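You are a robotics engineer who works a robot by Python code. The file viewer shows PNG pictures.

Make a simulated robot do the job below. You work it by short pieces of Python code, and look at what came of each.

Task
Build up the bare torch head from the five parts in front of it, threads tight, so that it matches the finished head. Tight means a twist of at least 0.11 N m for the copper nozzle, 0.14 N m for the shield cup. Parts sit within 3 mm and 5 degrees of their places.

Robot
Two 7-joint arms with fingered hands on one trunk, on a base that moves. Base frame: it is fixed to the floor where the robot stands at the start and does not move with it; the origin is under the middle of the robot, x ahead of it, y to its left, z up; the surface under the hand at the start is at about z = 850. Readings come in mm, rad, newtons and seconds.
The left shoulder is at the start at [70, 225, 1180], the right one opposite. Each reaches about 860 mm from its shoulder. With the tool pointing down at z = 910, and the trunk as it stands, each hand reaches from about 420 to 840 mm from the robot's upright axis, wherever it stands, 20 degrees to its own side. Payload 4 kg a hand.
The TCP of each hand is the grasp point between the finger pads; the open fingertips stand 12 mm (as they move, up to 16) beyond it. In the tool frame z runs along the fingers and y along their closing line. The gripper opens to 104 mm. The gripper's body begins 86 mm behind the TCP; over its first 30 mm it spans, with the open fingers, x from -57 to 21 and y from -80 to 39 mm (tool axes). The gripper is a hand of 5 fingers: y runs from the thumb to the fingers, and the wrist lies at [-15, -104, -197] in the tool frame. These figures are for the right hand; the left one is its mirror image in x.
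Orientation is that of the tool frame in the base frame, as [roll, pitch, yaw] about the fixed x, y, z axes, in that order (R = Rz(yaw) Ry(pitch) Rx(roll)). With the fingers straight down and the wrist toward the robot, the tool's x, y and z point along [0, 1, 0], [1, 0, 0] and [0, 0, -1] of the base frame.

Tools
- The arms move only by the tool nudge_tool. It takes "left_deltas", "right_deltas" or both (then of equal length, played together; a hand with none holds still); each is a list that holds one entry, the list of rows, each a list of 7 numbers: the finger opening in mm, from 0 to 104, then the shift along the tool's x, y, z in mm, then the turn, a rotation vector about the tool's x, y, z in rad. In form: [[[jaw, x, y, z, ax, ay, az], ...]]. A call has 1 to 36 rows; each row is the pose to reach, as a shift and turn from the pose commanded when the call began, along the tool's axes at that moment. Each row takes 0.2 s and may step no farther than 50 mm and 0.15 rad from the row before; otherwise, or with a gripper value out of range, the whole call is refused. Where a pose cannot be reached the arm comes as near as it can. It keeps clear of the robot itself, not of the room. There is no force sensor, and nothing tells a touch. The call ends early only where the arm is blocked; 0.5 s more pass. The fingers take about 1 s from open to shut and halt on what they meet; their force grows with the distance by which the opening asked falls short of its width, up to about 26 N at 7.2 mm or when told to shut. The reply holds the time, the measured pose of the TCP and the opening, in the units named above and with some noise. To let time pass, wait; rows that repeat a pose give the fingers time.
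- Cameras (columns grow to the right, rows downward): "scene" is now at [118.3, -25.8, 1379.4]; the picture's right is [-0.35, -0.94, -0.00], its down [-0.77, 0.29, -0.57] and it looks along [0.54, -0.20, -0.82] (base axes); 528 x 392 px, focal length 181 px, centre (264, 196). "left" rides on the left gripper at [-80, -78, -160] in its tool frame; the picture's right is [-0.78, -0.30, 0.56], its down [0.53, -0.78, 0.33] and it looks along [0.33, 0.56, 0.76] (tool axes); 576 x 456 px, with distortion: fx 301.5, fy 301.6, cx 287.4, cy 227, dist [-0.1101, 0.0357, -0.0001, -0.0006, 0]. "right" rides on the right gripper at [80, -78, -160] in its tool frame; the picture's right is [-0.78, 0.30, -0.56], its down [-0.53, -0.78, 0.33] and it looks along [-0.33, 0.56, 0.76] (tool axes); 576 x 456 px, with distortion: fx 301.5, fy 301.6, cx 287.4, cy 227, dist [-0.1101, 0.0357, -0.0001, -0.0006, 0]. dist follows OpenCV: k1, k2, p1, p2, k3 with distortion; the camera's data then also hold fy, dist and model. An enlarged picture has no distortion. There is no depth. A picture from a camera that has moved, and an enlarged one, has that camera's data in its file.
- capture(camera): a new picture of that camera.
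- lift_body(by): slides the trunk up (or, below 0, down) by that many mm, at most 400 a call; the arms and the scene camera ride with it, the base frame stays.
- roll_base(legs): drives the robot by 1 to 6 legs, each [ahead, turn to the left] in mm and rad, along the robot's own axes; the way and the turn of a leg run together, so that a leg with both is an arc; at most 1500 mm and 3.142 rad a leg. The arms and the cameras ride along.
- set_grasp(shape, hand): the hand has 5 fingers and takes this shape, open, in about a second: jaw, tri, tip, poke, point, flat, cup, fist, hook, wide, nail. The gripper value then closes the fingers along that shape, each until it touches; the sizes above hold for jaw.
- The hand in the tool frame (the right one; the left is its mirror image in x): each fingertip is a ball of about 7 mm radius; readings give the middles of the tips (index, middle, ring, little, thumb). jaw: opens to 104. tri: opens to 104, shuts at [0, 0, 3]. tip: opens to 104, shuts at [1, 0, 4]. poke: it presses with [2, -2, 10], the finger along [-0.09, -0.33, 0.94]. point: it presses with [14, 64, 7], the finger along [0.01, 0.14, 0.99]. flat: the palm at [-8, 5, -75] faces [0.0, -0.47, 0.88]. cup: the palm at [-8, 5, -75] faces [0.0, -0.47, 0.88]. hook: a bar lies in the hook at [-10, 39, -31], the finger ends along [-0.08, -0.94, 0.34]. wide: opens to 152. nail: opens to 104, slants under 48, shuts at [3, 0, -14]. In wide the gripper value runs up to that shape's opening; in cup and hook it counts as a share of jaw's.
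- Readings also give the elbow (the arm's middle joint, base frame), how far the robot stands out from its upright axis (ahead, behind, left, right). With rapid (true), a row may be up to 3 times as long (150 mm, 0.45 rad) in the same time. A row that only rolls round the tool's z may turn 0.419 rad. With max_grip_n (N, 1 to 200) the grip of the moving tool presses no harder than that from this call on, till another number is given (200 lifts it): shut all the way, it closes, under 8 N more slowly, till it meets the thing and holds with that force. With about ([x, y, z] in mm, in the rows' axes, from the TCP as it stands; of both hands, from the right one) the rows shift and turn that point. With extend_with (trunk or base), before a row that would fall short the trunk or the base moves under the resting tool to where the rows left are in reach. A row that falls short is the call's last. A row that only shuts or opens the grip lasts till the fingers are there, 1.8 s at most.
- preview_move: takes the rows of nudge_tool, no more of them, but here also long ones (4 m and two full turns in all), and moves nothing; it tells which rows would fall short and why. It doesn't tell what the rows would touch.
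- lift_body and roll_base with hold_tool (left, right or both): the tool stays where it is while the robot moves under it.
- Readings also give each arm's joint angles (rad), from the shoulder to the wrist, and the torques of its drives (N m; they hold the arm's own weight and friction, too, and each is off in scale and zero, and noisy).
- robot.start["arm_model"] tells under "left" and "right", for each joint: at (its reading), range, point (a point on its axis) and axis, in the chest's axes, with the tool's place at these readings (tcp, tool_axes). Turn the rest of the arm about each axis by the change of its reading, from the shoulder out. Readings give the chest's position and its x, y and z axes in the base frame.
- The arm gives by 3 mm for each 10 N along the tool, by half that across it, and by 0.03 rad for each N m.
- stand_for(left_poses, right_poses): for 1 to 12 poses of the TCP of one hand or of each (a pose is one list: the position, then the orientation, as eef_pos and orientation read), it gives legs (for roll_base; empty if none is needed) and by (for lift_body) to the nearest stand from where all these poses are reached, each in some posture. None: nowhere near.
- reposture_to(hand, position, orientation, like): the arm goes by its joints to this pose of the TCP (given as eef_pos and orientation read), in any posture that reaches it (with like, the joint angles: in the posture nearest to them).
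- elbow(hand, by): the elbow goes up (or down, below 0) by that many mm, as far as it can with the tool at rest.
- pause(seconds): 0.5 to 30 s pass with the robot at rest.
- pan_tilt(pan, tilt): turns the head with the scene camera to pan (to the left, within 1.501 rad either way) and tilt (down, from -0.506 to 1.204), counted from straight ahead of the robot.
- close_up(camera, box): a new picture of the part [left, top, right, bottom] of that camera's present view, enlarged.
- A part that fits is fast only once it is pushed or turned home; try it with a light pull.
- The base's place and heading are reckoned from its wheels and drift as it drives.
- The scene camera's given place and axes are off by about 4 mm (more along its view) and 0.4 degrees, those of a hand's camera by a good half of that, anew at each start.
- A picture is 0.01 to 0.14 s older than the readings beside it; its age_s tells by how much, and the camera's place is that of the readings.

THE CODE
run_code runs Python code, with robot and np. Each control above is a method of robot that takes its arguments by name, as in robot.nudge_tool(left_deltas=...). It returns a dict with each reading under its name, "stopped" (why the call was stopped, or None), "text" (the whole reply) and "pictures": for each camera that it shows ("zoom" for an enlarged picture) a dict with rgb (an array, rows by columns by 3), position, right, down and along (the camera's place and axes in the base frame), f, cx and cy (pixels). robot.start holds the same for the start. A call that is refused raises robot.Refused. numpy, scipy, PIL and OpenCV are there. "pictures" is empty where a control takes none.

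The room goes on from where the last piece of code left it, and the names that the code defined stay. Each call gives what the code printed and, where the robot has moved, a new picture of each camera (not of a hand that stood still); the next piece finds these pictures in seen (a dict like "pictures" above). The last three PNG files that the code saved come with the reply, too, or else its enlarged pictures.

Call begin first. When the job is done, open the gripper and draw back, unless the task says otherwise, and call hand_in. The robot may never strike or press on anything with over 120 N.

Request:
begin()

```text
The code runs in /workdir/runs/start0.
t: 0.0
left_eef_pos: [627.5, 57.2, 1160.2]
left_orientation: [3.14, -0.001, 1.571]
left_opening: 103.6
left_shape: jaw
left_fingertips: [[-6.0, 58.0, 2.7], [10.9, 58.8, 3.7], [27.9, 59.8, 0.2], [42.2, 57.4, -19.0], [0.2, -59.4, 2.0]]
left_joint angles: [1.374, 0.093, -0.627, 1.435, 0.506, -1.974, 0.663]
left_joint torques: [19.3, 0.35, 4.23, 2.74, -0.51, 0.74, 0.12]
left_elbow: [394.1, 244.5, 1131.3]
right_eef_pos: [381.3, -379.4, 1138.7]
right_orientation: [-3.142, -0.001, 1.569]
right_opening: 103.7
right_shape: jaw
right_fingertips: [[6.2, 57.7, 3.4], [-10.5, 58.8, 4.3], [-27.7, 59.2, -0.3], [-43.5, 56.9, -19.0], [0.4, -59.1, 1.9]]
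right_joint angles: [0.597, 2.155, -0.311, 2.257, 1.864, -0.949, 0.513]
right_joint torques: [2.59, 8.15, 5.28, -4.15, -0.33, 0.82, 0.01]
right_elbow: [-14.5, -503.4, 1337.3]
trunk travel left (down, up): [-675.0, 265.0]
robot x, y, heading: [1.7, 1.3, 0.001]
stands out: [702.0, 270.0, 315.0, 583.0]
chest position: [0.0, -1.1, 1180.1]
chest axes: [[1.0, 0.0, -0.0002], [0.0, 1.0, 0.0001], [0.0002, -0.0001, 1.0]]
head pan, tilt: [-0.36, 0.962]
at 0 s; pictures: scene, right, left
```

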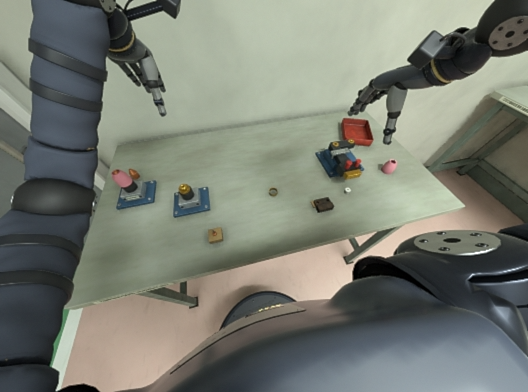

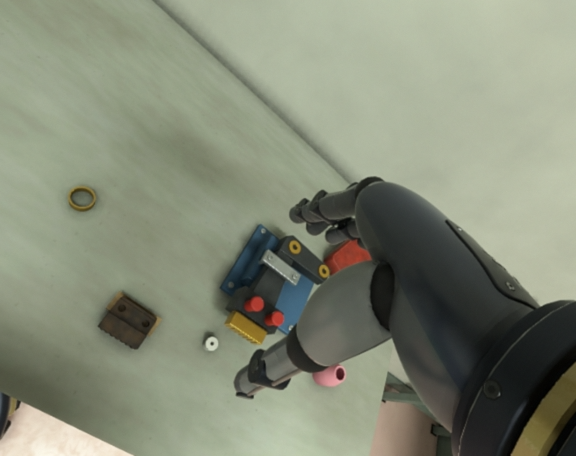

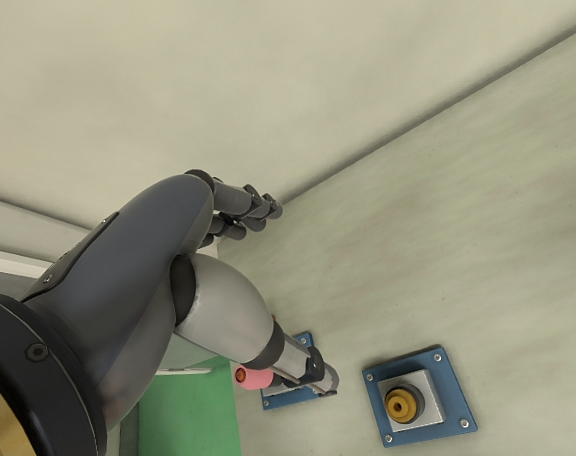

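```python
from PIL import Image
import cv2, json
print(robot.start.keys())
print(robot.start['arm_model'])
def save(p,name,scale=1):
    im=Image.fromarray(p['rgb'])
    if scale!=1: im=im.resize((int(im.width*scale),int(im.height*scale)),Image.LANCZOS)
    im.save(name)
r=robot.close_up(camera='scene',box=[100,150,230,250]); z1=r['pictures']['zoom']; save(z1,'a.png')
print({k:v for k,v in z1.items() if k!='rgb'}, z1['rgb'].shape)
r=robot.close_up(camera='scene',box=[255,150,375,235]); z2=r['pictures']['zoom']; save(z2,'b.png')
r=robot.close_up(camera='scene',box=[305,110,415,200]); z3=r['pictures']['zoom']; save(z3,'c.png')
print(r['text'])
```

```text
dict_keys(['stopped', 'text', 't', 'left_eef_pos', 'left_orientation', 'left_opening', 'left_shape', 'left_fingertips', 'left_joint angles', 'left_joint torques', 'left_elbow', 'right_eef_pos', 'right_orientation', 'right_opening', 'right_shape', 'right_fingertips', 'right_joint angles', 'right_joint torques', 'right_elbow', 'trunk travel left (down, up)', 'robot x, y, heading', 'stands out', 'chest position', 'chest axes', 'head pan, tilt', 'pictures', 'arm_model'])
{'left': {'at': [1.37375, 0.0918, -0.62675, 1.43414, 0.50597, -1.97467, 0.6634], 'range': [[-1.15192, 2.96706], [-0.40143, 2.56563], [-2.56563, 2.56563], [0.03491, 2.51327], [-2.86234, 2.86234], [-2.00713, 2.00713], [-3.00197, 3.00197]], 'point': [[69.8, 155.2, 0.1], [69.8, 225.2, 0.0], [166.5, 234.2, -19.2], [396.3, 243.7, -48.5], [449.0, 191.0, 19.9], [521.1, 71.7, 178.0], [554.3, 71.7, 134.0]], 'axis': [[0.0, -1.0, 0.0001], [0.1956, 0.0001, 0.9807], [-0.9766, -0.0916, 0.1947], [-0.0419, -0.8066, -0.5896], [-0.3422, 0.566, -0.75], [-0.4916, -0.7881, -0.3705], [-0.6019, 0.0001, 0.7986]], 'slides': [False, False, False, False, False, False, False], 'tcp': [625.6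, 56.7, -19.3], 'tool_axes': [[-0.0002, 1.0, -0.0002], [1.0, 0.0002, 0.0001], [0.0001, -0.0002, -1.0]]}, 'right': {'at': [0.59673, 2.15513, -0.30997, 2.25741, 1.86436, -0.94963, 0.5126], 'range': [[-1.15192, 2.96706], [-0.40143, 2.56563], [-2.56563, 2.56563], [0.03491, 2.51327], [-2.86234, 2.86234], [-2.00713, 2.00713], [-3.00197, 3.00197]], 'point': [[69.8, -154.8, 0.1], [69.8, -224.8, 0.1], [39.1, -307.4, 45.3], [-13.9, -503.4, 157.2], [84.0, -478.9, 164.6], [277.2, -394.9, 156.6], [310.3, -394.9, 112.7]], 'axis': [[0.0, -1.0, 0.0001], [-0.8271, -0.0001, -0.5621], [-0.3101, -0.834, 0.4564], [-0.1942, 0.5255, 0.8283], [0.9163, 0.3986, -0.0381], [0.3914, -0.8715, 0.2953], [0.602, -0.0002, -0.7985]], 'slides': [False, False, False, False, False, False, False], 'tcp': [381.7, -379.9, -40.6], 'tool_axes': [[0.0002, 1.0, -0.0001], [1.0, -0.0002, 0.0003], [0.0003, -0.0001, -1.0]]}}
{'position': array([ 118.3,  -25.8, 1379.4]), 'right': array([-3.514e-01, -9.362e-01, -1.000e-04]), 'down': array([-0.768 ,  0.2883, -0.5719]), 'along': array([ 0.5354, -0.2009, -0.8203]), 'f': 708.7, 'cx': 652.1, 'cy': 180.3, 'age_s': 0.101} (392, 528, 3)
4.36 times; it has an f, cx and cy of its own
at 0 s; pictures: a.png, b.png, c.png
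```

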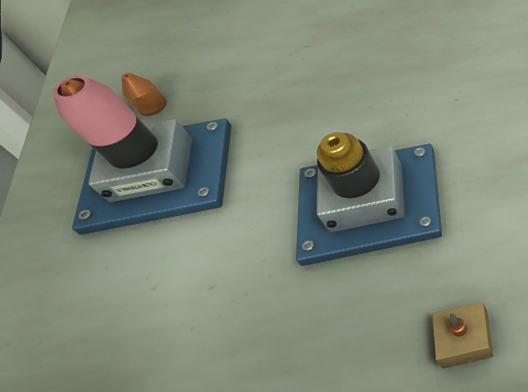

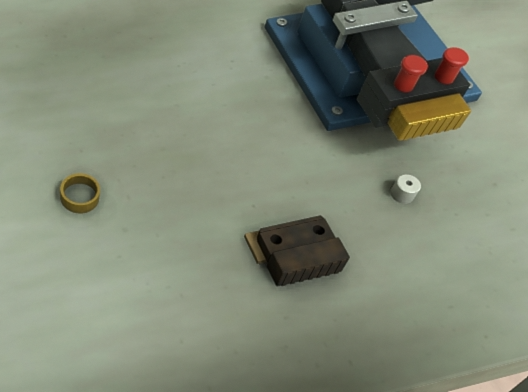

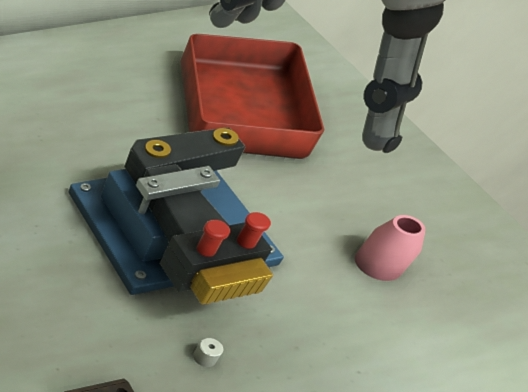

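```python
def zoom(cam,box,name=None):
    r=robot.close_up(camera=cam,box=box); z=r['pictures']['zoom']
    if name: save(z,name,1.5)
    return z
za=zoom('scene',[100,155,170,215],'a.png')
zb=zoom('left',[350,330,490,456],'b.png')
zc=zoom('left',[220,310,350,420],'c.png')
```

```text
at 0 s; pictures: a.png, b.png, c.png
```

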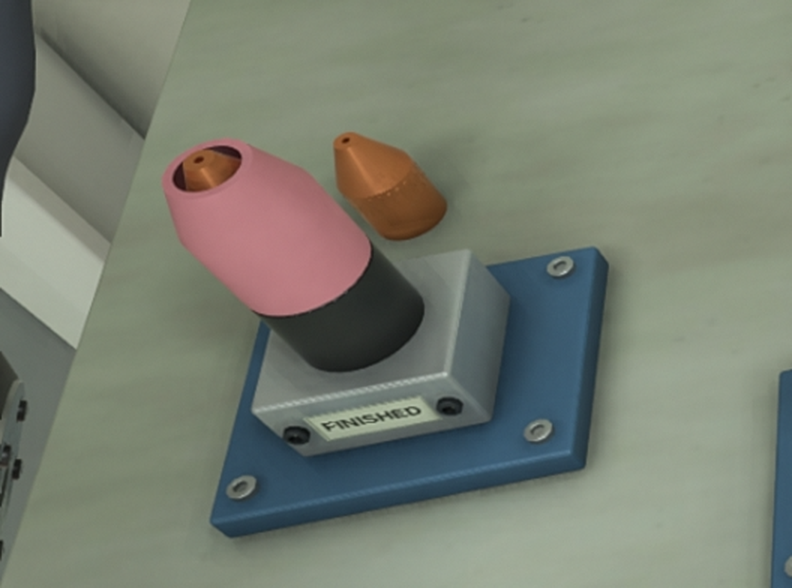

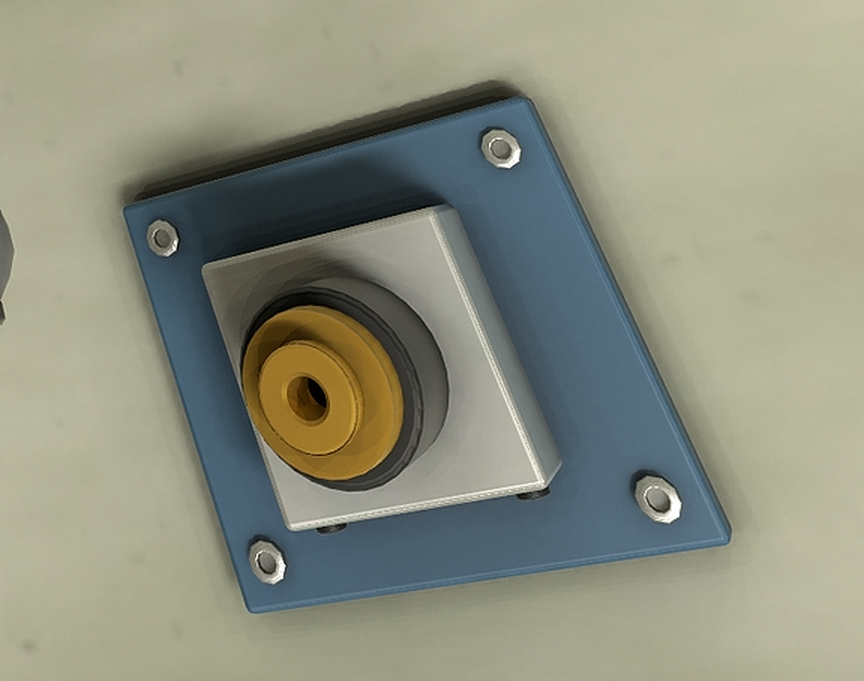

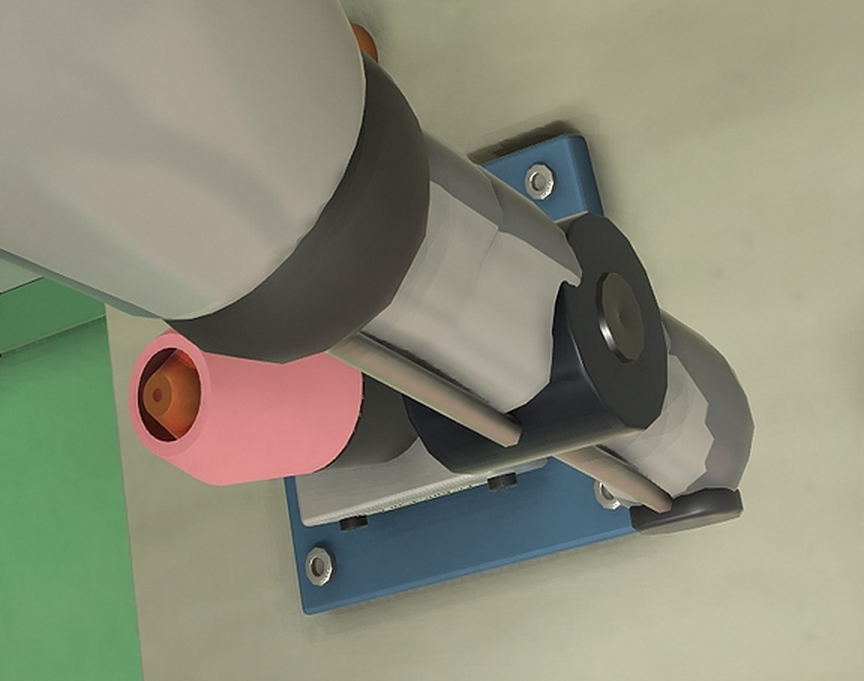

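```python
from scipy.spatial.transform import Rotation as Rot
np.set_printoptions(precision=2,suppress=True,linewidth=160)
P0=robot.start['pictures']
for k,p in P0.items(): print(k,{a:b for a,b in p.items() if a!='rgb'})
def ray(p,u,v):
    if p.get('dist') is not None and np.any(p.get('dist')):
        K=np.array([[p['f'],0,p['cx']],[0,p.get('fy',p['f']),p['cy']],[0,0,1]])
        x,y=cv2.undistortPoints(np.array([[[u,v]]],float),K,np.array(p['dist'],float))[0,0]
    else:
        x=(u-p['cx'])/p['f']; y=(v-p['cy'])/p.get('fy',p['f'])
    d=np.array(p['along'])+x*np.array(p['right'])+y*np.array(p['down'])
    return np.array(p['position'],float), d/np.linalg.norm(d)
def onz(p,u,v,z):
    o,d=ray(p,u,v); return o+d*(z-o[2])/d[2]
def tri(rays):
    A=np.zeros((3,3));b=np.zeros(3)
    for o,d in rays:
        M=np.eye(3)-np.outer(d,d);A+=M;b+=M@o
    x=np.linalg.solve(A,b)
    return x,[float(np.linalg.norm(np.cross(x-o,d))) for o,d in rays]
def proj(p,X):
    X=np.atleast_2d(np.array(X,float))-np.array(p['position'])
    c=np.stack([X@np.array(p['right']),X@np.array(p['down']),X@np.array(p['along'])],1)
    x=c[:,0]/c[:,2];y=c[:,1]/c[:,2]
    if p.get('dist') is not None and np.any(p.get('dist')):
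        k1,k2,p1,p2,k3=p['dist'];r2=x*x+y*y;s=1+k1*r2+k2*r2*r2+k3*r2**3
        x,y=x*s+2*p1*x*y+p2*(r2+2*x*x),y*s+p1*(r2+2*y*y)+2*p2*x*y
    return np.stack([x*p['f']+p['cx'],y*p.get('fy',p['f'])+p['cy']],1)
print('bare bore',tri([ray(z1,335,142),ray(zb,307/1.5,396/1.5)]))
print('bolt FL',tri([ray(z1,307,245),ray(zb,267/1.5,562/1.5)]))
print('bolt FR',tri([ray(z1,425,221),ray(zb,658/1.5,498/1.5)]))
print('bolt BR',tri([ray(z1,420,153),ray(zb,501/1.5,148/1.5)]))
print('fin tip',tri([ray(za,198/1.5,158/1.5),ray(zc,157/1.5,395/1.5)]))
print('ring',tri([ray(z2,80,187),ray(P0['right'],82,197)]))
print('swirl',tri([ray(z2,409,183),ray(P0['right'],211,343)]))
print('cup',tri([ray(z3,408,224),ray(P0['right'],340,374)]))
print('nozzle',onz(za,400/1.5,210/1.5,850))
print('electrode',onz(z1,457,326,865))
zd=zoom('scene',[190,215,240,255],'a.png')
ze=zoom('right',[40,160,130,235],'b.png')
zf=zoom('right',[170,305,260,380],'c.png')
```

```text
scene {'position': array([ 118.3,  -25.8, 1379.4]), 'right': array([-0.35, -0.94, -0.  ]), 'down': array([-0.77,  0.29, -0.57]), 'along': array([ 0.54, -0.2 , -0.82]), 'f': 180.8, 'cx': 264.0, 'cy': 196.0, 'age_s': 0.101}
right {'position': array([ 304.4, -300.2, 1298.5]), 'right': array([ 0.3 , -0.78,  0.56]), 'down': array([-0.78, -0.54, -0.33]), 'along': array([ 0.56, -0.33, -0.76]), 'f': 301.5, 'cx': 287.4, 'cy': 227.0, 'fy': 301.6, 'dist': array([-0.11,  0.04, -0.  , -0.  ,  0.  ]), 'model': 'radial', 'age_s': 0.09}
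left {'position': array([ 547. ,  -25.2, 1319.2]), 'right': array([-0.3 , -0.78, -0.56]), 'down': array([-0.78,  0.53, -0.33]), 'along': array([ 0.56,  0.33, -0.76]), 'f': 301.5, 'cx': 287.4, 'cy': 227.0, 'fy': 301.6, 'dist': array([-0.11,  0.04, -0.  , -0.  ,  0.  ]), 'model': 'radial', 'age_s': 0.078}
bare bore (array([532.27,  91.35, 935.43]), [3.207649367307393, 3.2076493673073214])
bolt FL (array([498.38, 144.76, 859.54]), [2.814883306371083, 2.8148833063710486])
bolt FR (array([487.39,  46.86, 858.39]), [2.003941346004248, 2.0039413460042286])
bolt BR (array([566.41,  38.65, 853.8 ]), [2.1471444673456346, 2.147144467345688])
fin tip (array([633.29, 271.69, 972.96]), [4.831819046342597, 4.831819046342705])
ring (array([ 469.79, -192.4 ,  859.  ]), [0.6558186617216129, 0.6558186617215478])
swirl (array([ 378.03, -445.59,  859.53]), [0.0011278663620129814, 0.0011278663620654166])
cup (array([ 414.35, -664.44,  889.84]), [2.0338949917448264, 2.033894991744901])
nozzle [724.63 277.02 850.  ]
electrode [378.42  37.88 865.  ]
at 0 s; pictures: a.png, b.png, c.png
```

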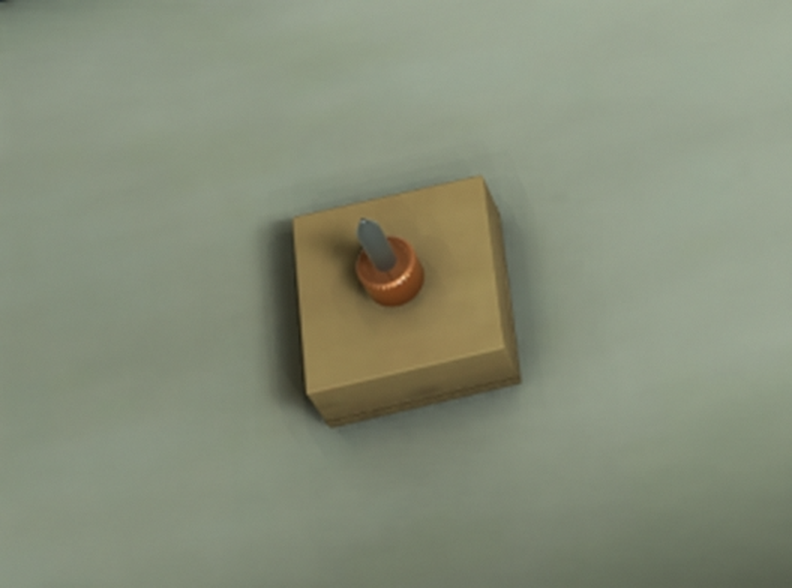

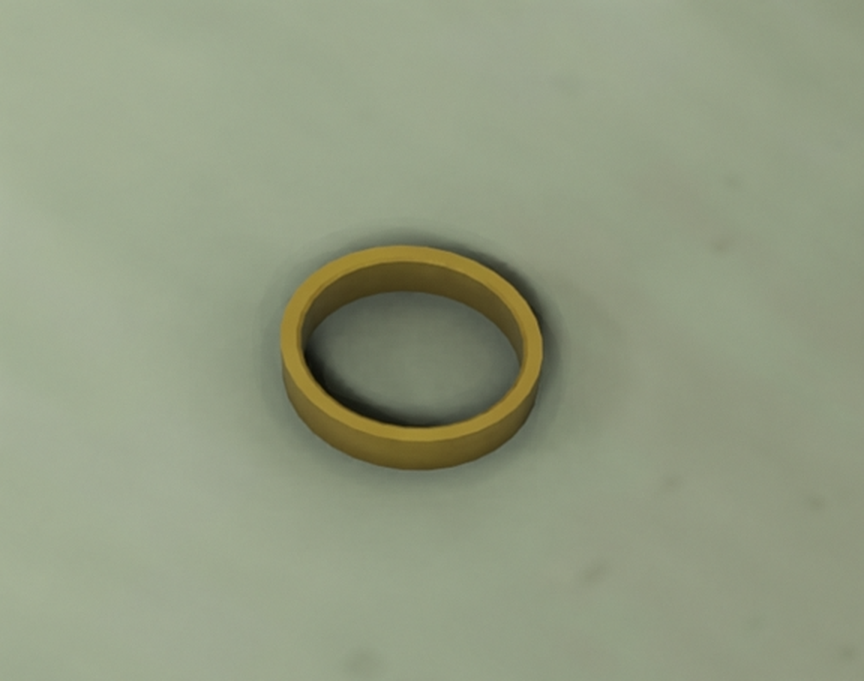

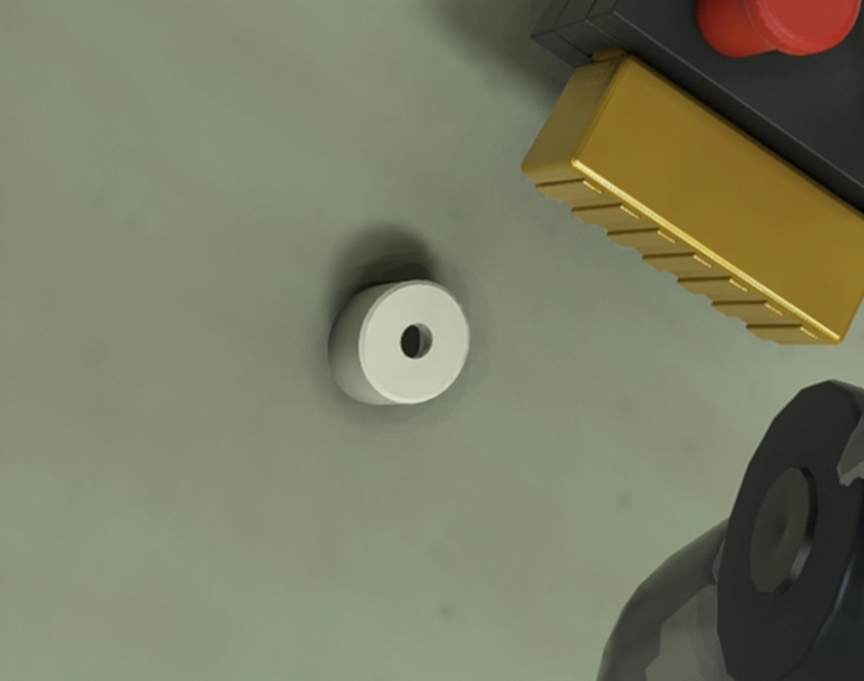

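```python
S={'last':robot.start}
def Rof(o): return Rot.from_euler('xyz',o).as_matrix()
def meas(h,r=None):
    r=r or S['last']; return np.array(r[h+'_eef_pos'],float),Rof(r[h+'_orientation'])
def Rdown(yaw_deg=0):  # yaw about base z from the standard pose (wrist toward the robot)
    return Rot.from_euler('z',yaw_deg,degrees=True).as_matrix()@np.array([[0,1,0],[1,0,0],[0,0,-1.]])
CMD={h:[meas(h)[0].copy(),Rdown(0),104.] for h in('left','right')}
def rowto(h,p,R,jaw):
    p0,R0,_=CMD[h]
    return [float(jaw)]+list(map(float,R0.T@(np.array(p)-p0)))+list(map(float,Rot.from_matrix(R0.T@R).as_rotvec()))
def prev(h,poses):
    rows=[rowto(h,p,R,CMD[h][2]) for p,R in poses]
    r=robot.preview_move(**{h+'_deltas':[rows]})
    return r['text']
print(prev('left',[([378,38,900],Rdown(0))]))
print(prev('left',[([378,38,900],Rdown(-60))]))
print(prev('left',[([725,277,900],Rdown(0))]))
print(prev('right',[([532,91,950],Rdown(45))]))
print(prev('right',[([414,-664,880],Rdown(-45))]))
print(prev('right',[([378,-446,860],Rdown(0))]))
```

```text
every row is in reach
left fingertips at the last pose, as now bent (base frame): [[434.0, 31.0, 897.0], [435.0, 48.0, 896.0], [436.0, 65.0, 900.0], [433.0, 80.0, 919.0], [317.0, 37.0, 898.0]]
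every row is in reach
left fingertips at the last pose, as now bent (base frame): [[400.0, -16.0, 897.0], [415.0, -8.0, 896.0], [431.0, -1.0, 900.0], [442.0, 9.0, 919.0], [347.0, 88.0, 898.0]]
every row is in reach
left fingertips at the last pose, as now bent (base frame): [[781.0, 270.0, 897.0], [782.0, 287.0, 896.0], [783.0, 304.0, 900.0], [780.0, 319.0, 919.0], [664.0, 276.0, 898.0]]
every row is in reach
right fingertips at the last pose, as now bent (base frame): [[569.0, 136.0, 948.0], [582.0, 124.0, 947.0], [594.0, 112.0, 951.0], [603.0, 100.0, 970.0], [491.0, 49.0, 949.0]]
every row is in reach
right fingertips at the last pose, as now bent (base frame): [[460.0, -701.0, 877.0], [448.0, -714.0, 876.0], [436.0, -726.0, 880.0], [424.0, -735.0, 899.0], [373.0, -623.0, 878.0]]
every row is in reach
right fingertips at the last pose, as now bent (base frame): [[437.0, -441.0, 858.0], [438.0, -458.0, 856.0], [438.0, -475.0, 860.0], [436.0, -490.0, 879.0], [320.0, -447.0, 858.0]]
at 0 s; pictures: scene
```

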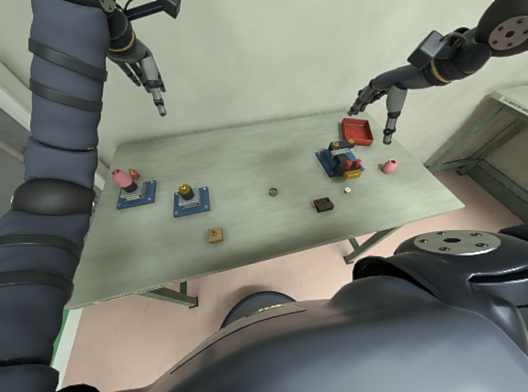

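```python
from scipy.spatial.transform import Slerp
print('table far edge',onz(P0['scene'],240,126,850),onz(P0['scene'],125,145,850),onz(P0['scene'],360,109,850),'near',onz(P0['scene'],260,260,850),onz(P0['scene'],465,209,850),onz(P0['scene'],72,306,850))
LOG=[]
def plan(h,wps,step=30,astep=0.10):
    # wps: list of (p,R,jaw) absolute -> list of absolute row poses
    p0,R0,j0=CMD[h]; out=[]
    for p,R,j in wps:
        p=np.array(p,float) if p is not None else p0; R=R0 if R is None else R; j=j0 if j is None else j
        rv=Rot.from_matrix(R0.T@R).as_rotvec()
        n=max(1,int(np.ceil(np.linalg.norm(p-p0)/step-1e-6)),int(np.ceil(np.linalg.norm(rv)/astep-1e-6)))
        for i in range(1,n+1):
            s=i/n; out.append((p0+(p-p0)*s,R0@Rot.from_rotvec(rv*s).as_matrix(),j))
        p0,R0,j0=p,R,j
    return out
def run(h,poses,quiet=False,**kw):
    r=None
    for i in range(0,len(poses),36):
        ch=poses[i:i+36]
        rows=[rowto(h,*c) for c in ch]
        r=robot.nudge_tool(**{h+'_deltas':[rows]},**kw); S['last']=r
        CMD[h]=[np.array(ch[-1][0],float),ch[-1][1],ch[-1][2]]
        if r['stopped']:
            print('STOPPED',r['stopped']); print(r['text'])
            p,R=meas(h); CMD[h]=[p,R,ch[-1][2]]
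            raise RuntimeError('stopped')
    if not quiet: rep(h)
    return r
def rep(h):
    p,R=meas(h); r=S['last']
    print(h,'t',r['t'],'pos',p,'err',p-CMD[h][0],'rot err(mrad, base)',1000*Rot.from_matrix(R@CMD[h][1].T).as_rotvec(),'open',r[h+'_opening'])
def go(h,p=None,R=None,jaw=None,step=30,astep=0.10,quiet=False,**kw):
    return run(h,plan(h,[(p,R,jaw)],step,astep),quiet=quiet,**kw)
def cap(cam):
    r=robot.capture(camera=cam); return r['pictures'][cam]
def zat(cam,X,half=48,name=None,sc=1.5):
    p=cap(cam); u,v=proj(p,X)[0]; H,W=p['rgb'].shape[:2]
    hw=half; hh=half*H/W
    u=np.clip(u,hw,W-hw); v=np.clip(v,hh,H-hh)
    z=robot.close_up(camera=cam,box=[int(round(u-hw)),int(round(v-hh)),int(round(u+hw)),int(round(v+hh))])['pictures']['zoom']
    if name: save(z,name,sc)
    return z
r=go('left',[560,130,1060],Rdown(0))
print(r['text'])
```

```text
table far edge [ 895.69 -192.21  850.  ] [939.59 325.74 850.  ] [ 815.91 -838.34  850.  ] near [258.74 -66.24 850.  ] [ 173.31 -776.07  850.  ] [318.3  413.21 850.  ]
left t 1.5 pos [ 559.8  129.2 1058.3] err [-0.2 -0.8 -1.7] rot err(mrad, base) [-1.   -3.59  0.21] open 103.6
t: 1.5
left_eef_pos: [559.8, 129.2, 1058.3]
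left_orientation: [3.138, 0.001, 1.571]
left_opening: 103.6
left_shape: jaw
left_fingertips: [[-6.0, 58.0, 2.7], [10.9, 58.8, 3.7], [27.9, 59.8, 0.2], [42.2, 57.4, -19.0], [0.2, -59.4, 2.0]]
left_joint angles: [1.244, 0.571, -0.906, 1.918, 0.831, -1.806, 0.979]
left_joint torques: [16.85, 1.22, 6.58, 0.91, -0.59, 0.45, 0.06]
left_elbow: [345.1, 392.3, 1096.3]
right_eef_pos: [381.5, -379.3, 1138.8]
right_orientation: [-3.142, -0.001, 1.569]
right_opening: 103.7
right_shape: jaw
right_fingertips: [[6.2, 57.7, 3.4], [-10.5, 58.8, 4.3], [-27.7, 59.2, -0.3], [-43.5, 56.9, -19.0], [0.4, -59.1, 1.9]]
right_joint angles: [0.597, 2.155, -0.307, 2.255, 1.868, -0.953, 0.51]
right_joint torques: [2.22, 8.49, 5.04, -4.26, -0.38, 0.9, 0.08]
right_elbow: [-12.3, -500.4, 1338.4]
left joints allow a turn about the tool's z of: [3.491, -2.443]
trunk travel left (down, up): [-675.0, 265.0]
robot x, y, heading: [1.7, 1.3, 0.001]
stands out: [636.0, 270.0, 467.0, 582.0]
chest position: [-0.3, 0.5, 1178.6]
chest axes: [[1.0, 0.0, -0.0001], [0.0, 1.0, -0.0001], [0.0001, 0.0001, 1.0]]
head pan, tilt: [-0.36, 0.962]
at 2 s; pictures: scene, left
```

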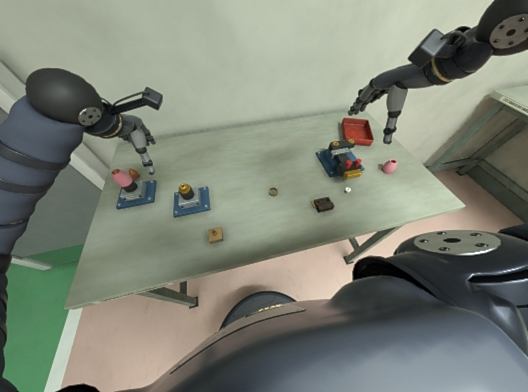

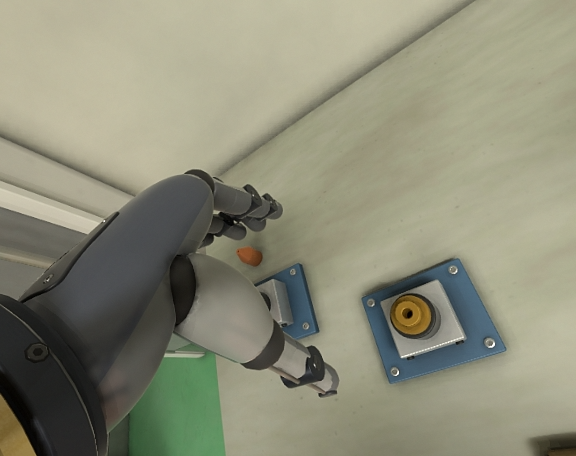

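```python
V={}
def camtool(h):
    r=robot.capture(camera=h); p=r['pictures'][h]
    print([k for k in r.keys()])
    t,R=meas(h,r if h+'_eef_pos' in r else None)
    return R.T@(p['position']-t), R.T@np.stack([p['right'],p['down'],p['along']],1)
for h in('left','right'):
    c,M=camtool(h); print(c,M.T)
HEAD=np.array([532,91,920.])
V['L1']=zat('left',HEAD-[0,0,40],90,'a.png'); V['L1z']=zat('left',HEAD,48,'b.png')
print({k:(np.array(v).tolist()) for k,v in V['L1z'].items() if k!='rgb'})
```

```text
['stopped', 'text', 'taken', 'pictures']
[ -79.74  -79.14 -159.91] [[-0.78 -0.3   0.55]
 [ 0.54 -0.78  0.33]
 [ 0.33  0.55  0.76]]
['stopped', 'text', 'taken', 'pictures']
[  79.22  -77.08 -159.75] [[-0.77  0.3  -0.56]
 [-0.54 -0.78  0.33]
 [-0.33  0.56  0.76]]
{'position': [480.1, 49.6, 1218.0], 'right': [-0.2967, -0.7772, -0.555], 'down': [-0.7761, 0.5348, -0.3341], 'along': [0.5565, 0.3316, -0.7618], 'f': 1655.9, 'cx': -442.4, 'cy': -276.7, 'age_s': 0.075}
at 2 s; pictures: a.png, b.png
```

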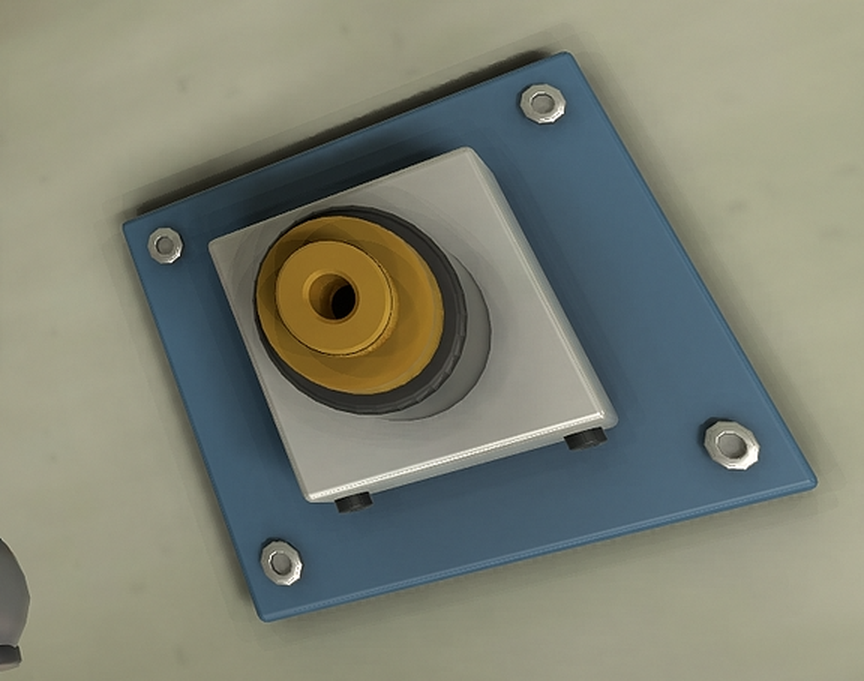

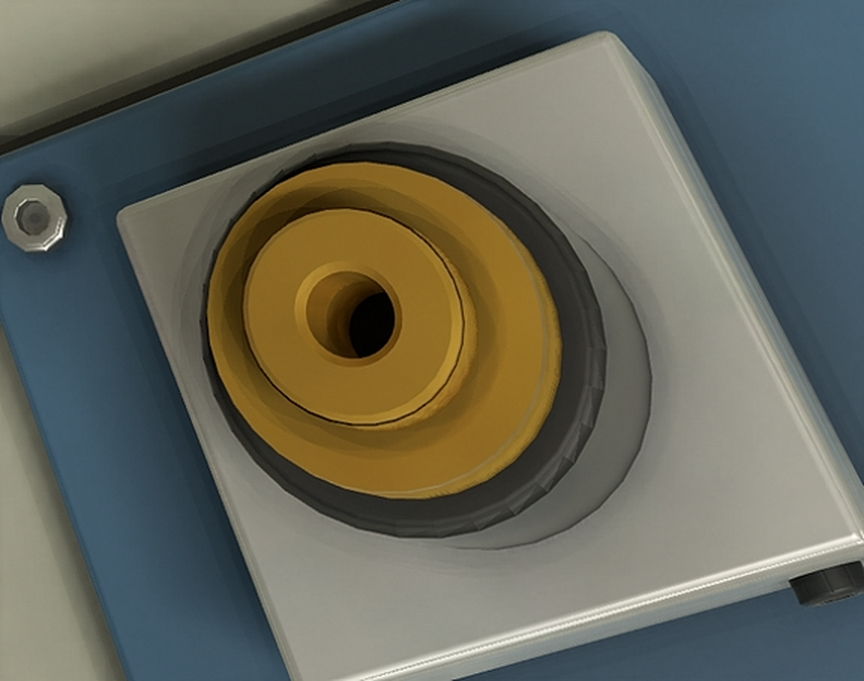

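```python
CT={'left':np.array([-80,-78,-160.]),'right':np.array([80,-78,-160.])}
def _o(M):
    u,s,vt=np.linalg.svd(M); return u@vt
CM={'left':_o(np.array([[-0.777,-0.297,0.555],[0.535,-0.778,0.331],[0.332,0.556,0.762]]).T),
    'right':_o(np.array([[-0.777,0.297,-0.555],[-0.535,-0.778,0.331],[-0.332,0.556,0.762]]).T)}
def Rt(yaw=0,pitch=0,roll=0):
    return Rot.from_euler('z',yaw,degrees=True).as_matrix()@Rot.from_euler('y',-pitch,degrees=True).as_matrix()@Rot.from_euler('x',roll,degrees=True).as_matrix()@Rdown(0)
def lookpose(h,R,X,uv,d):
    v=np.array([(uv[0]-287.4)/301.5,(uv[1]-227)/301.5,1]); v/=np.linalg.norm(v)
    dirn=R@CM[h]@v
    cam=np.array(X)-d*dirn
    return cam-R@CT[h],cam,dirn
for yaw,pitch in[(60,40),(75,40),(90,40)]:
    R=Rt(yaw,pitch); p,cam,dn=lookpose('right',R,HEAD,(200,200),300)
    print(yaw,pitch,p,cam,dn,'wrist',p+R@[-15,-104,-197]); print(prev('right',[(p+[0,0,120],R),(p,R)]))
```

```text
60 40 [526.11 -44.98 944.78] [ 375.53 -145.79 1017.21] [ 0.52  0.79 -0.32] wrist [ 435.96 -231.13 1028.84]
every row is in reach
right fingertips at the last pose, as now bent (base frame): [[545.0, -3.0, 980.0], [560.0, -10.0, 980.0], [574.0, -21.0, 983.0], [580.0, -40.0, 997.0], [505.0, -84.0, 906.0]]
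75 40 [561.51 -41.87 944.78] [ 442.15 -178.22 1017.21] [ 0.3   0.9  -0.32] wrist [ 522.6  -245.02 1028.84]
every row is in reach
right fingertips at the last pose, as now bent (base frame): [[568.0, 4.0, 980.0], [585.0, 1.0, 980.0], [601.0, -6.0, 983.0], [612.0, -23.0, 997.0], [551.0, -85.0, 906.0]]
90 40 [594.89 -29.7  944.78] [ 514.89 -192.3  1017.21] [ 0.06  0.94 -0.32] wrist [ 609.89 -236.   1028.84]
every row is in reach
right fingertips at the last pose, as now bent (base frame): [[590.0, 16.0, 980.0], [607.0, 17.0, 980.0], [624.0, 15.0, 983.0], [639.0, 1.0, 997.0], [596.0, -74.0, 906.0]]
at 2 s; pictures: scene
```

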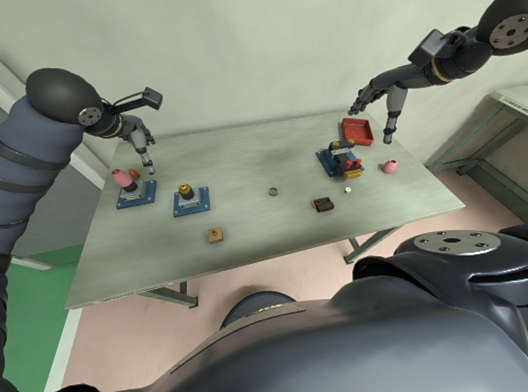

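```python
go('left',[650,290,1080],Rdown(0))
R=Rt(75,40); p,cam,dn=lookpose('right',R,HEAD,(200,200),300)
go('right',[500,-200,1100],Rt(40,20))
go('right',p+[0,0,100],R,jaw=20)
go('right',p,R)
V['R1']=zat('right',HEAD-[0,0,30],90,'a.png'); V['R1z']=zat('right',HEAD,48,'b.png')
V['R1f']=zat('right',[633,272,940],48,'c.png')
```

```text
left t 3.4 pos [ 648.2  291.5 1081.2] err [-1.8  1.5  1.2] rot err(mrad, base) [-1.    0.41 -1.8 ] open 103.6
right t 5.5 pos [ 499.8 -200.  1099.6] err [-0.2  0.  -0.4] rot err(mrad, base) [-1.71  0.49 -2.93] open 103.8
right t 7.2 pos [ 541.5  -99.  1066.6] err [-20.01 -57.13  21.82] rot err(mrad, base) [-107.93   66.71 -217.07] open 21.7
right t 7.8 pos [ 539.3  -99.5 1058.9] err [-22.21 -57.63 114.12] rot err(mrad, base) [-115.73   68.74 -218.  ] open 18.2
at 8 s; pictures: scene, right, left, a.png, b.png, c.png
```

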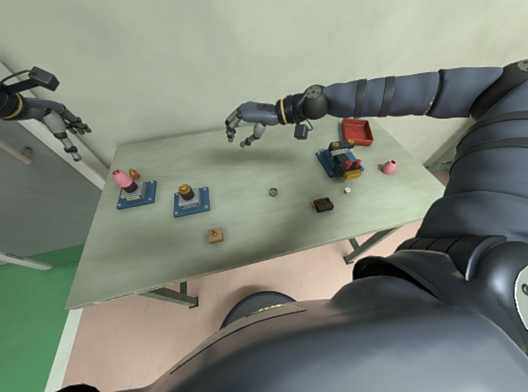

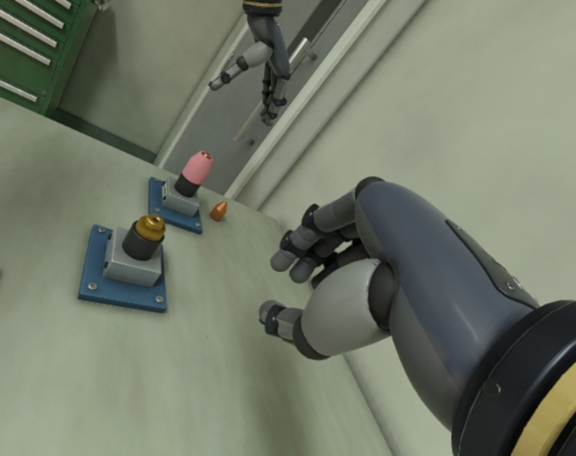

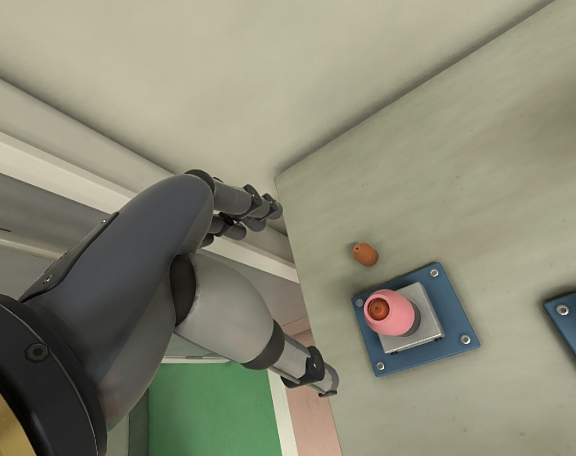

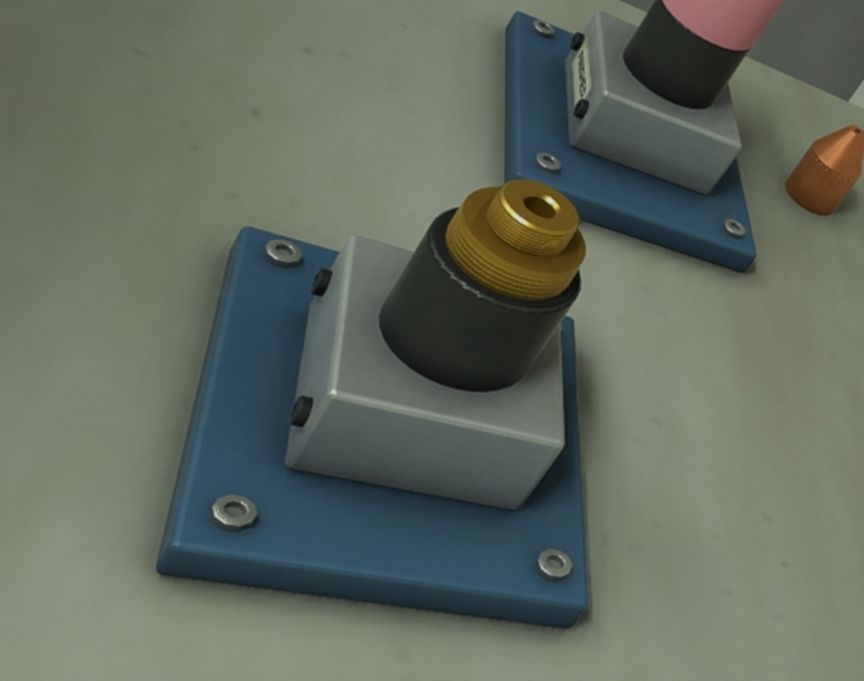

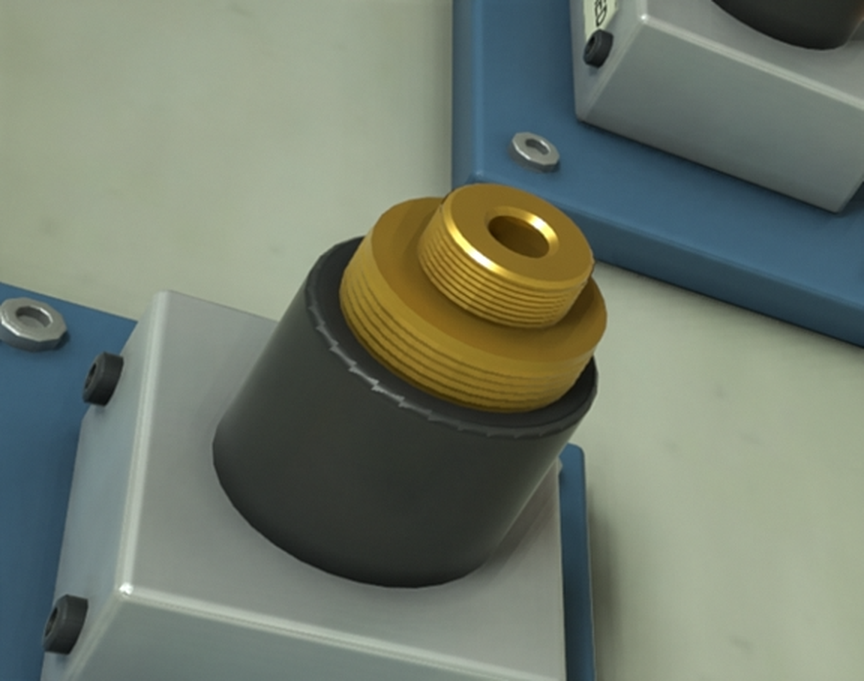

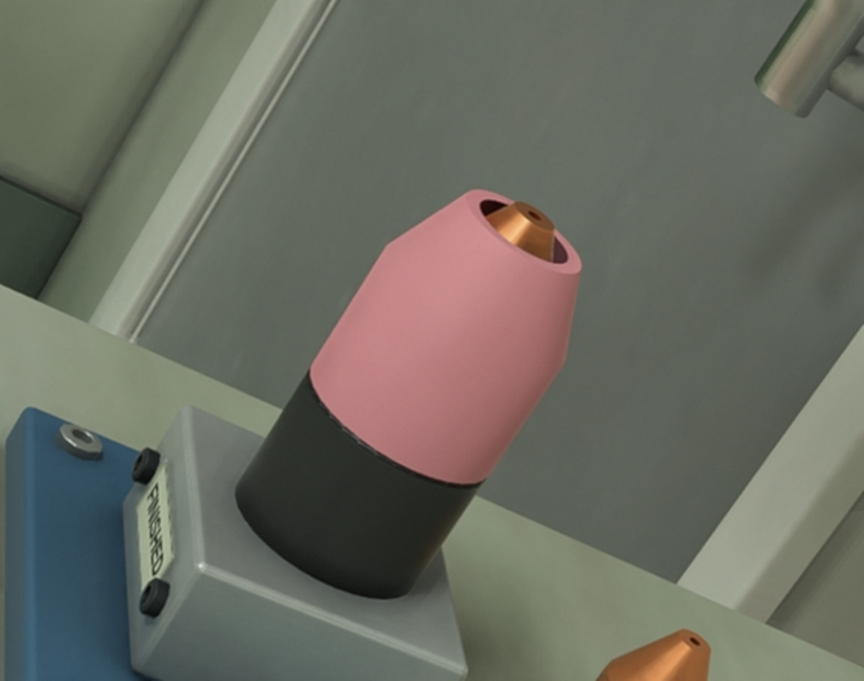

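```python
print(S['last']['text'])
V['L2n']=zat('left',[725,277,865],48,'a.png')
V['L2f']=zat('left',[633,272,960],48,'b.png')
V['R1n']=zat('right',[725,277,865],48,'c.png')
```

```text
t: 7.8
left_eef_pos: [647.7, 291.5, 1080.4]
left_orientation: [3.14, -0.001, 1.571]
left_opening: 103.6
left_shape: jaw
left_fingertips: [[-6.0, 58.0, 2.7], [10.9, 58.8, 3.7], [27.9, 59.8, 0.2], [42.2, 57.4, -19.0], [0.2, -59.4, 2.0]]
left_joint angles: [1.281, 0.764, -0.801, 1.527, 0.949, -1.559, 0.51]
left_joint torques: [17.44, 2.78, 6.49, 1.97, -0.44, 0.79, 0.13]
left_elbow: [312.7, 443.4, 1120.8]
right_eef_pos: [539.3, -99.5, 1058.9]
right_orientation: [2.576, -0.022, 2.66]
right_opening: 18.2
right_shape: jaw
right_fingertips: [[6.5, 16.5, 3.9], [-11.4, 16.4, 3.1], [-27.2, 17.5, 0.0], [-41.7, 19.5, -11.2], [0.4, -18.3, 3.2]]
right_joint angles: [-1.182, 2.143, 1.038, 1.925, 2.817, -0.253, -1.168]
right_joint torques: [12.81, 2.41, 6.94, -1.52, 0.33, 0.54, 0.07]
right_elbow: [254.7, -490.1, 1246.1]
right hand out of reach, approached as far as the arm can: row 1 (row 1: joint 1, 5 at its end (1 is at the shoulder); short by 18.0 mm and 0.017 rad)
right joints allow a turn about the tool's z of: [0.698, 0.0]
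trunk travel left (down, up): [-675.0, 265.0]
robot x, y, heading: [1.7, 1.3, 0.001]
stands out: [724.0, 270.0, 523.0, 571.0]
chest position: [0.4, 0.6, 1180.5]
chest axes: [[1.0, 0.0, -0.0002], [0.0, 1.0, 0.0001], [0.0002, -0.0001, 1.0]]
head pan, tilt: [-0.36, 0.962]
at 8 s; pictures: a.png, b.png, c.png
```

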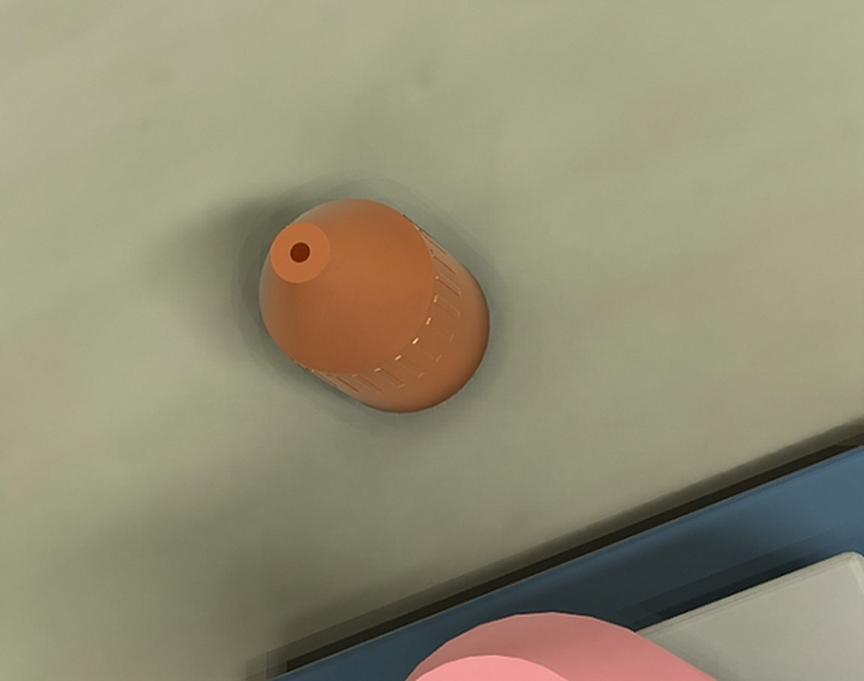

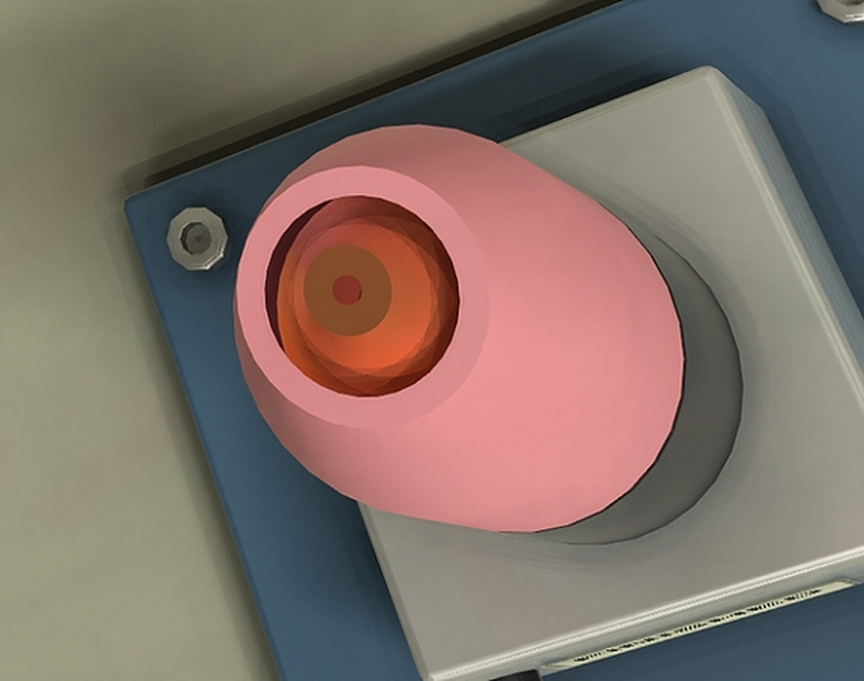

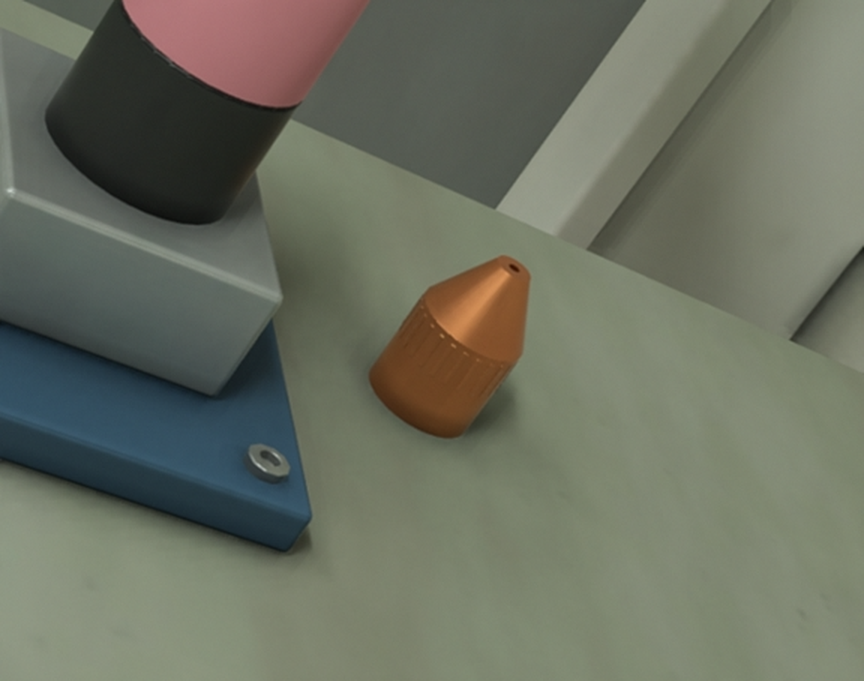

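```python
def rr(p,u,v,s=1.5): return ray(p,(u+.5)/s-.5,(v+.5)/s-.5)
def oz(p,u,v,z,s=1.5): return onz(p,(u+.5)/s-.5,(v+.5)/s-.5,z)
print('bore',tri([rr(V['L1z'],347,313),rr(V['R1z'],522,235),rr(zb,305,397)]))
print('fin tip',tri([rr(V['L2f'],346,290),rr(V['R1f'],535,214)]))
print('noz tip',tri([rr(V['L2n'],299,252),rr(V['R1n'],514,267)]))
print('FR bolt',tri([rr(V['L1'],732,444),rr(V['R1'],235,510)]))
print('FL bolt',tri([rr(V['L1'],281,563),rr(V['R1'],284,251)]))
print('BR bolt',tri([rr(V['L1'],543,103),rr(V['R1'],554,562)]))
def circfit(p,pts,z,s=1.5):
    X=np.array([oz(p,u,v,z,s)[:2] for u,v in pts])
    A=np.c_[2*X,np.ones(len(X))]; b=(X**2).sum(1); c=np.linalg.lstsq(A,b,rcond=None)[0]
    r=np.sqrt(c[2]+c[0]**2+c[1]**2)
    return c[:2],round(2*r,2),round(float(np.std(np.linalg.norm(X-c[:2],axis=1))),2)
print('ring outer',circfit(ze,[(281,340),(405,245),(543,352),(420,441),(320,275),(510,285)],858))
print('ring inner',circfit(ze,[(302,340),(405,262),(524,352),(420,427)],858))
print('swirl outer',circfit(zf,[(360,345),(418,281),(470,338),(410,403)],862))
print('swirl inner',circfit(zf,[(400,342),(417,323),(433,340),(415,359)],862))
print('head small',circfit(V['L1z'],[(244,305),(345,208),(465,330),(360,425)],928))
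print('head bore',circfit(V['L1z'],[(306,310),(348,271),(395,318),(352,359)],928))
print('head chamfer',circfit(V['L1z'],[(294,310),(345,260),(403,318),(352,367)],928))
print('head big',circfit(V['L1z'],[(207,310),(360,162),(552,345),(400,494)],920))
print('nozzle',circfit(V['L2n'],[(260,290),(355,199),(435,280),(340,374)],870))
```

```text
bore (array([533.62,  93.49, 939.65]), [0.2703255970309039, 1.3014708642877486, 1.1136094058270503])
fin tip (array([636.46, 274.14, 974.22]), [0.06685523644585714, 0.06685523644590394])
noz tip (array([735.63, 283.74, 888.85]), [0.8719012738097986, 0.8719012738097212])
FR bolt (array([488.91,  47.92, 861.88]), [0.5836195515232068, 0.5836195515233092])
FL bolt (array([500.36, 147.34, 860.29]), [0.8480199812182594, 0.8480199812181659])
BR bolt (array([567.04,  39.31, 861.48]), [0.04747231520869026, 0.04747231520855067])
ring outer (array([ 470.76, -192.11]), np.float64(32.7), 0.24)
ring inner (array([ 470.59, -192.11]), np.float64(27.82), 0.03)
swirl outer (array([ 377.64, -446.62]), np.float64(18.9), 0.01)
swirl inner (array([ 377.77, -446.73]), np.float64(5.63), 0.03)
head small (array([535.4 ,  95.24]), np.float64(22.52), 0.02)
head bore (array([535.49,  95.4 ]), np.float64(9.11), 0.01)
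head chamfer (array([535.73,  95.52]), np.float64(11.13), 0.01)
head big (array([535.13,  94.98]), np.float64(35.44), 0.17)
nozzle (array([736.62, 283.41]), np.float64(27.7), 0.03)
at 8 s; pictures: none, as the robot has not moved
```

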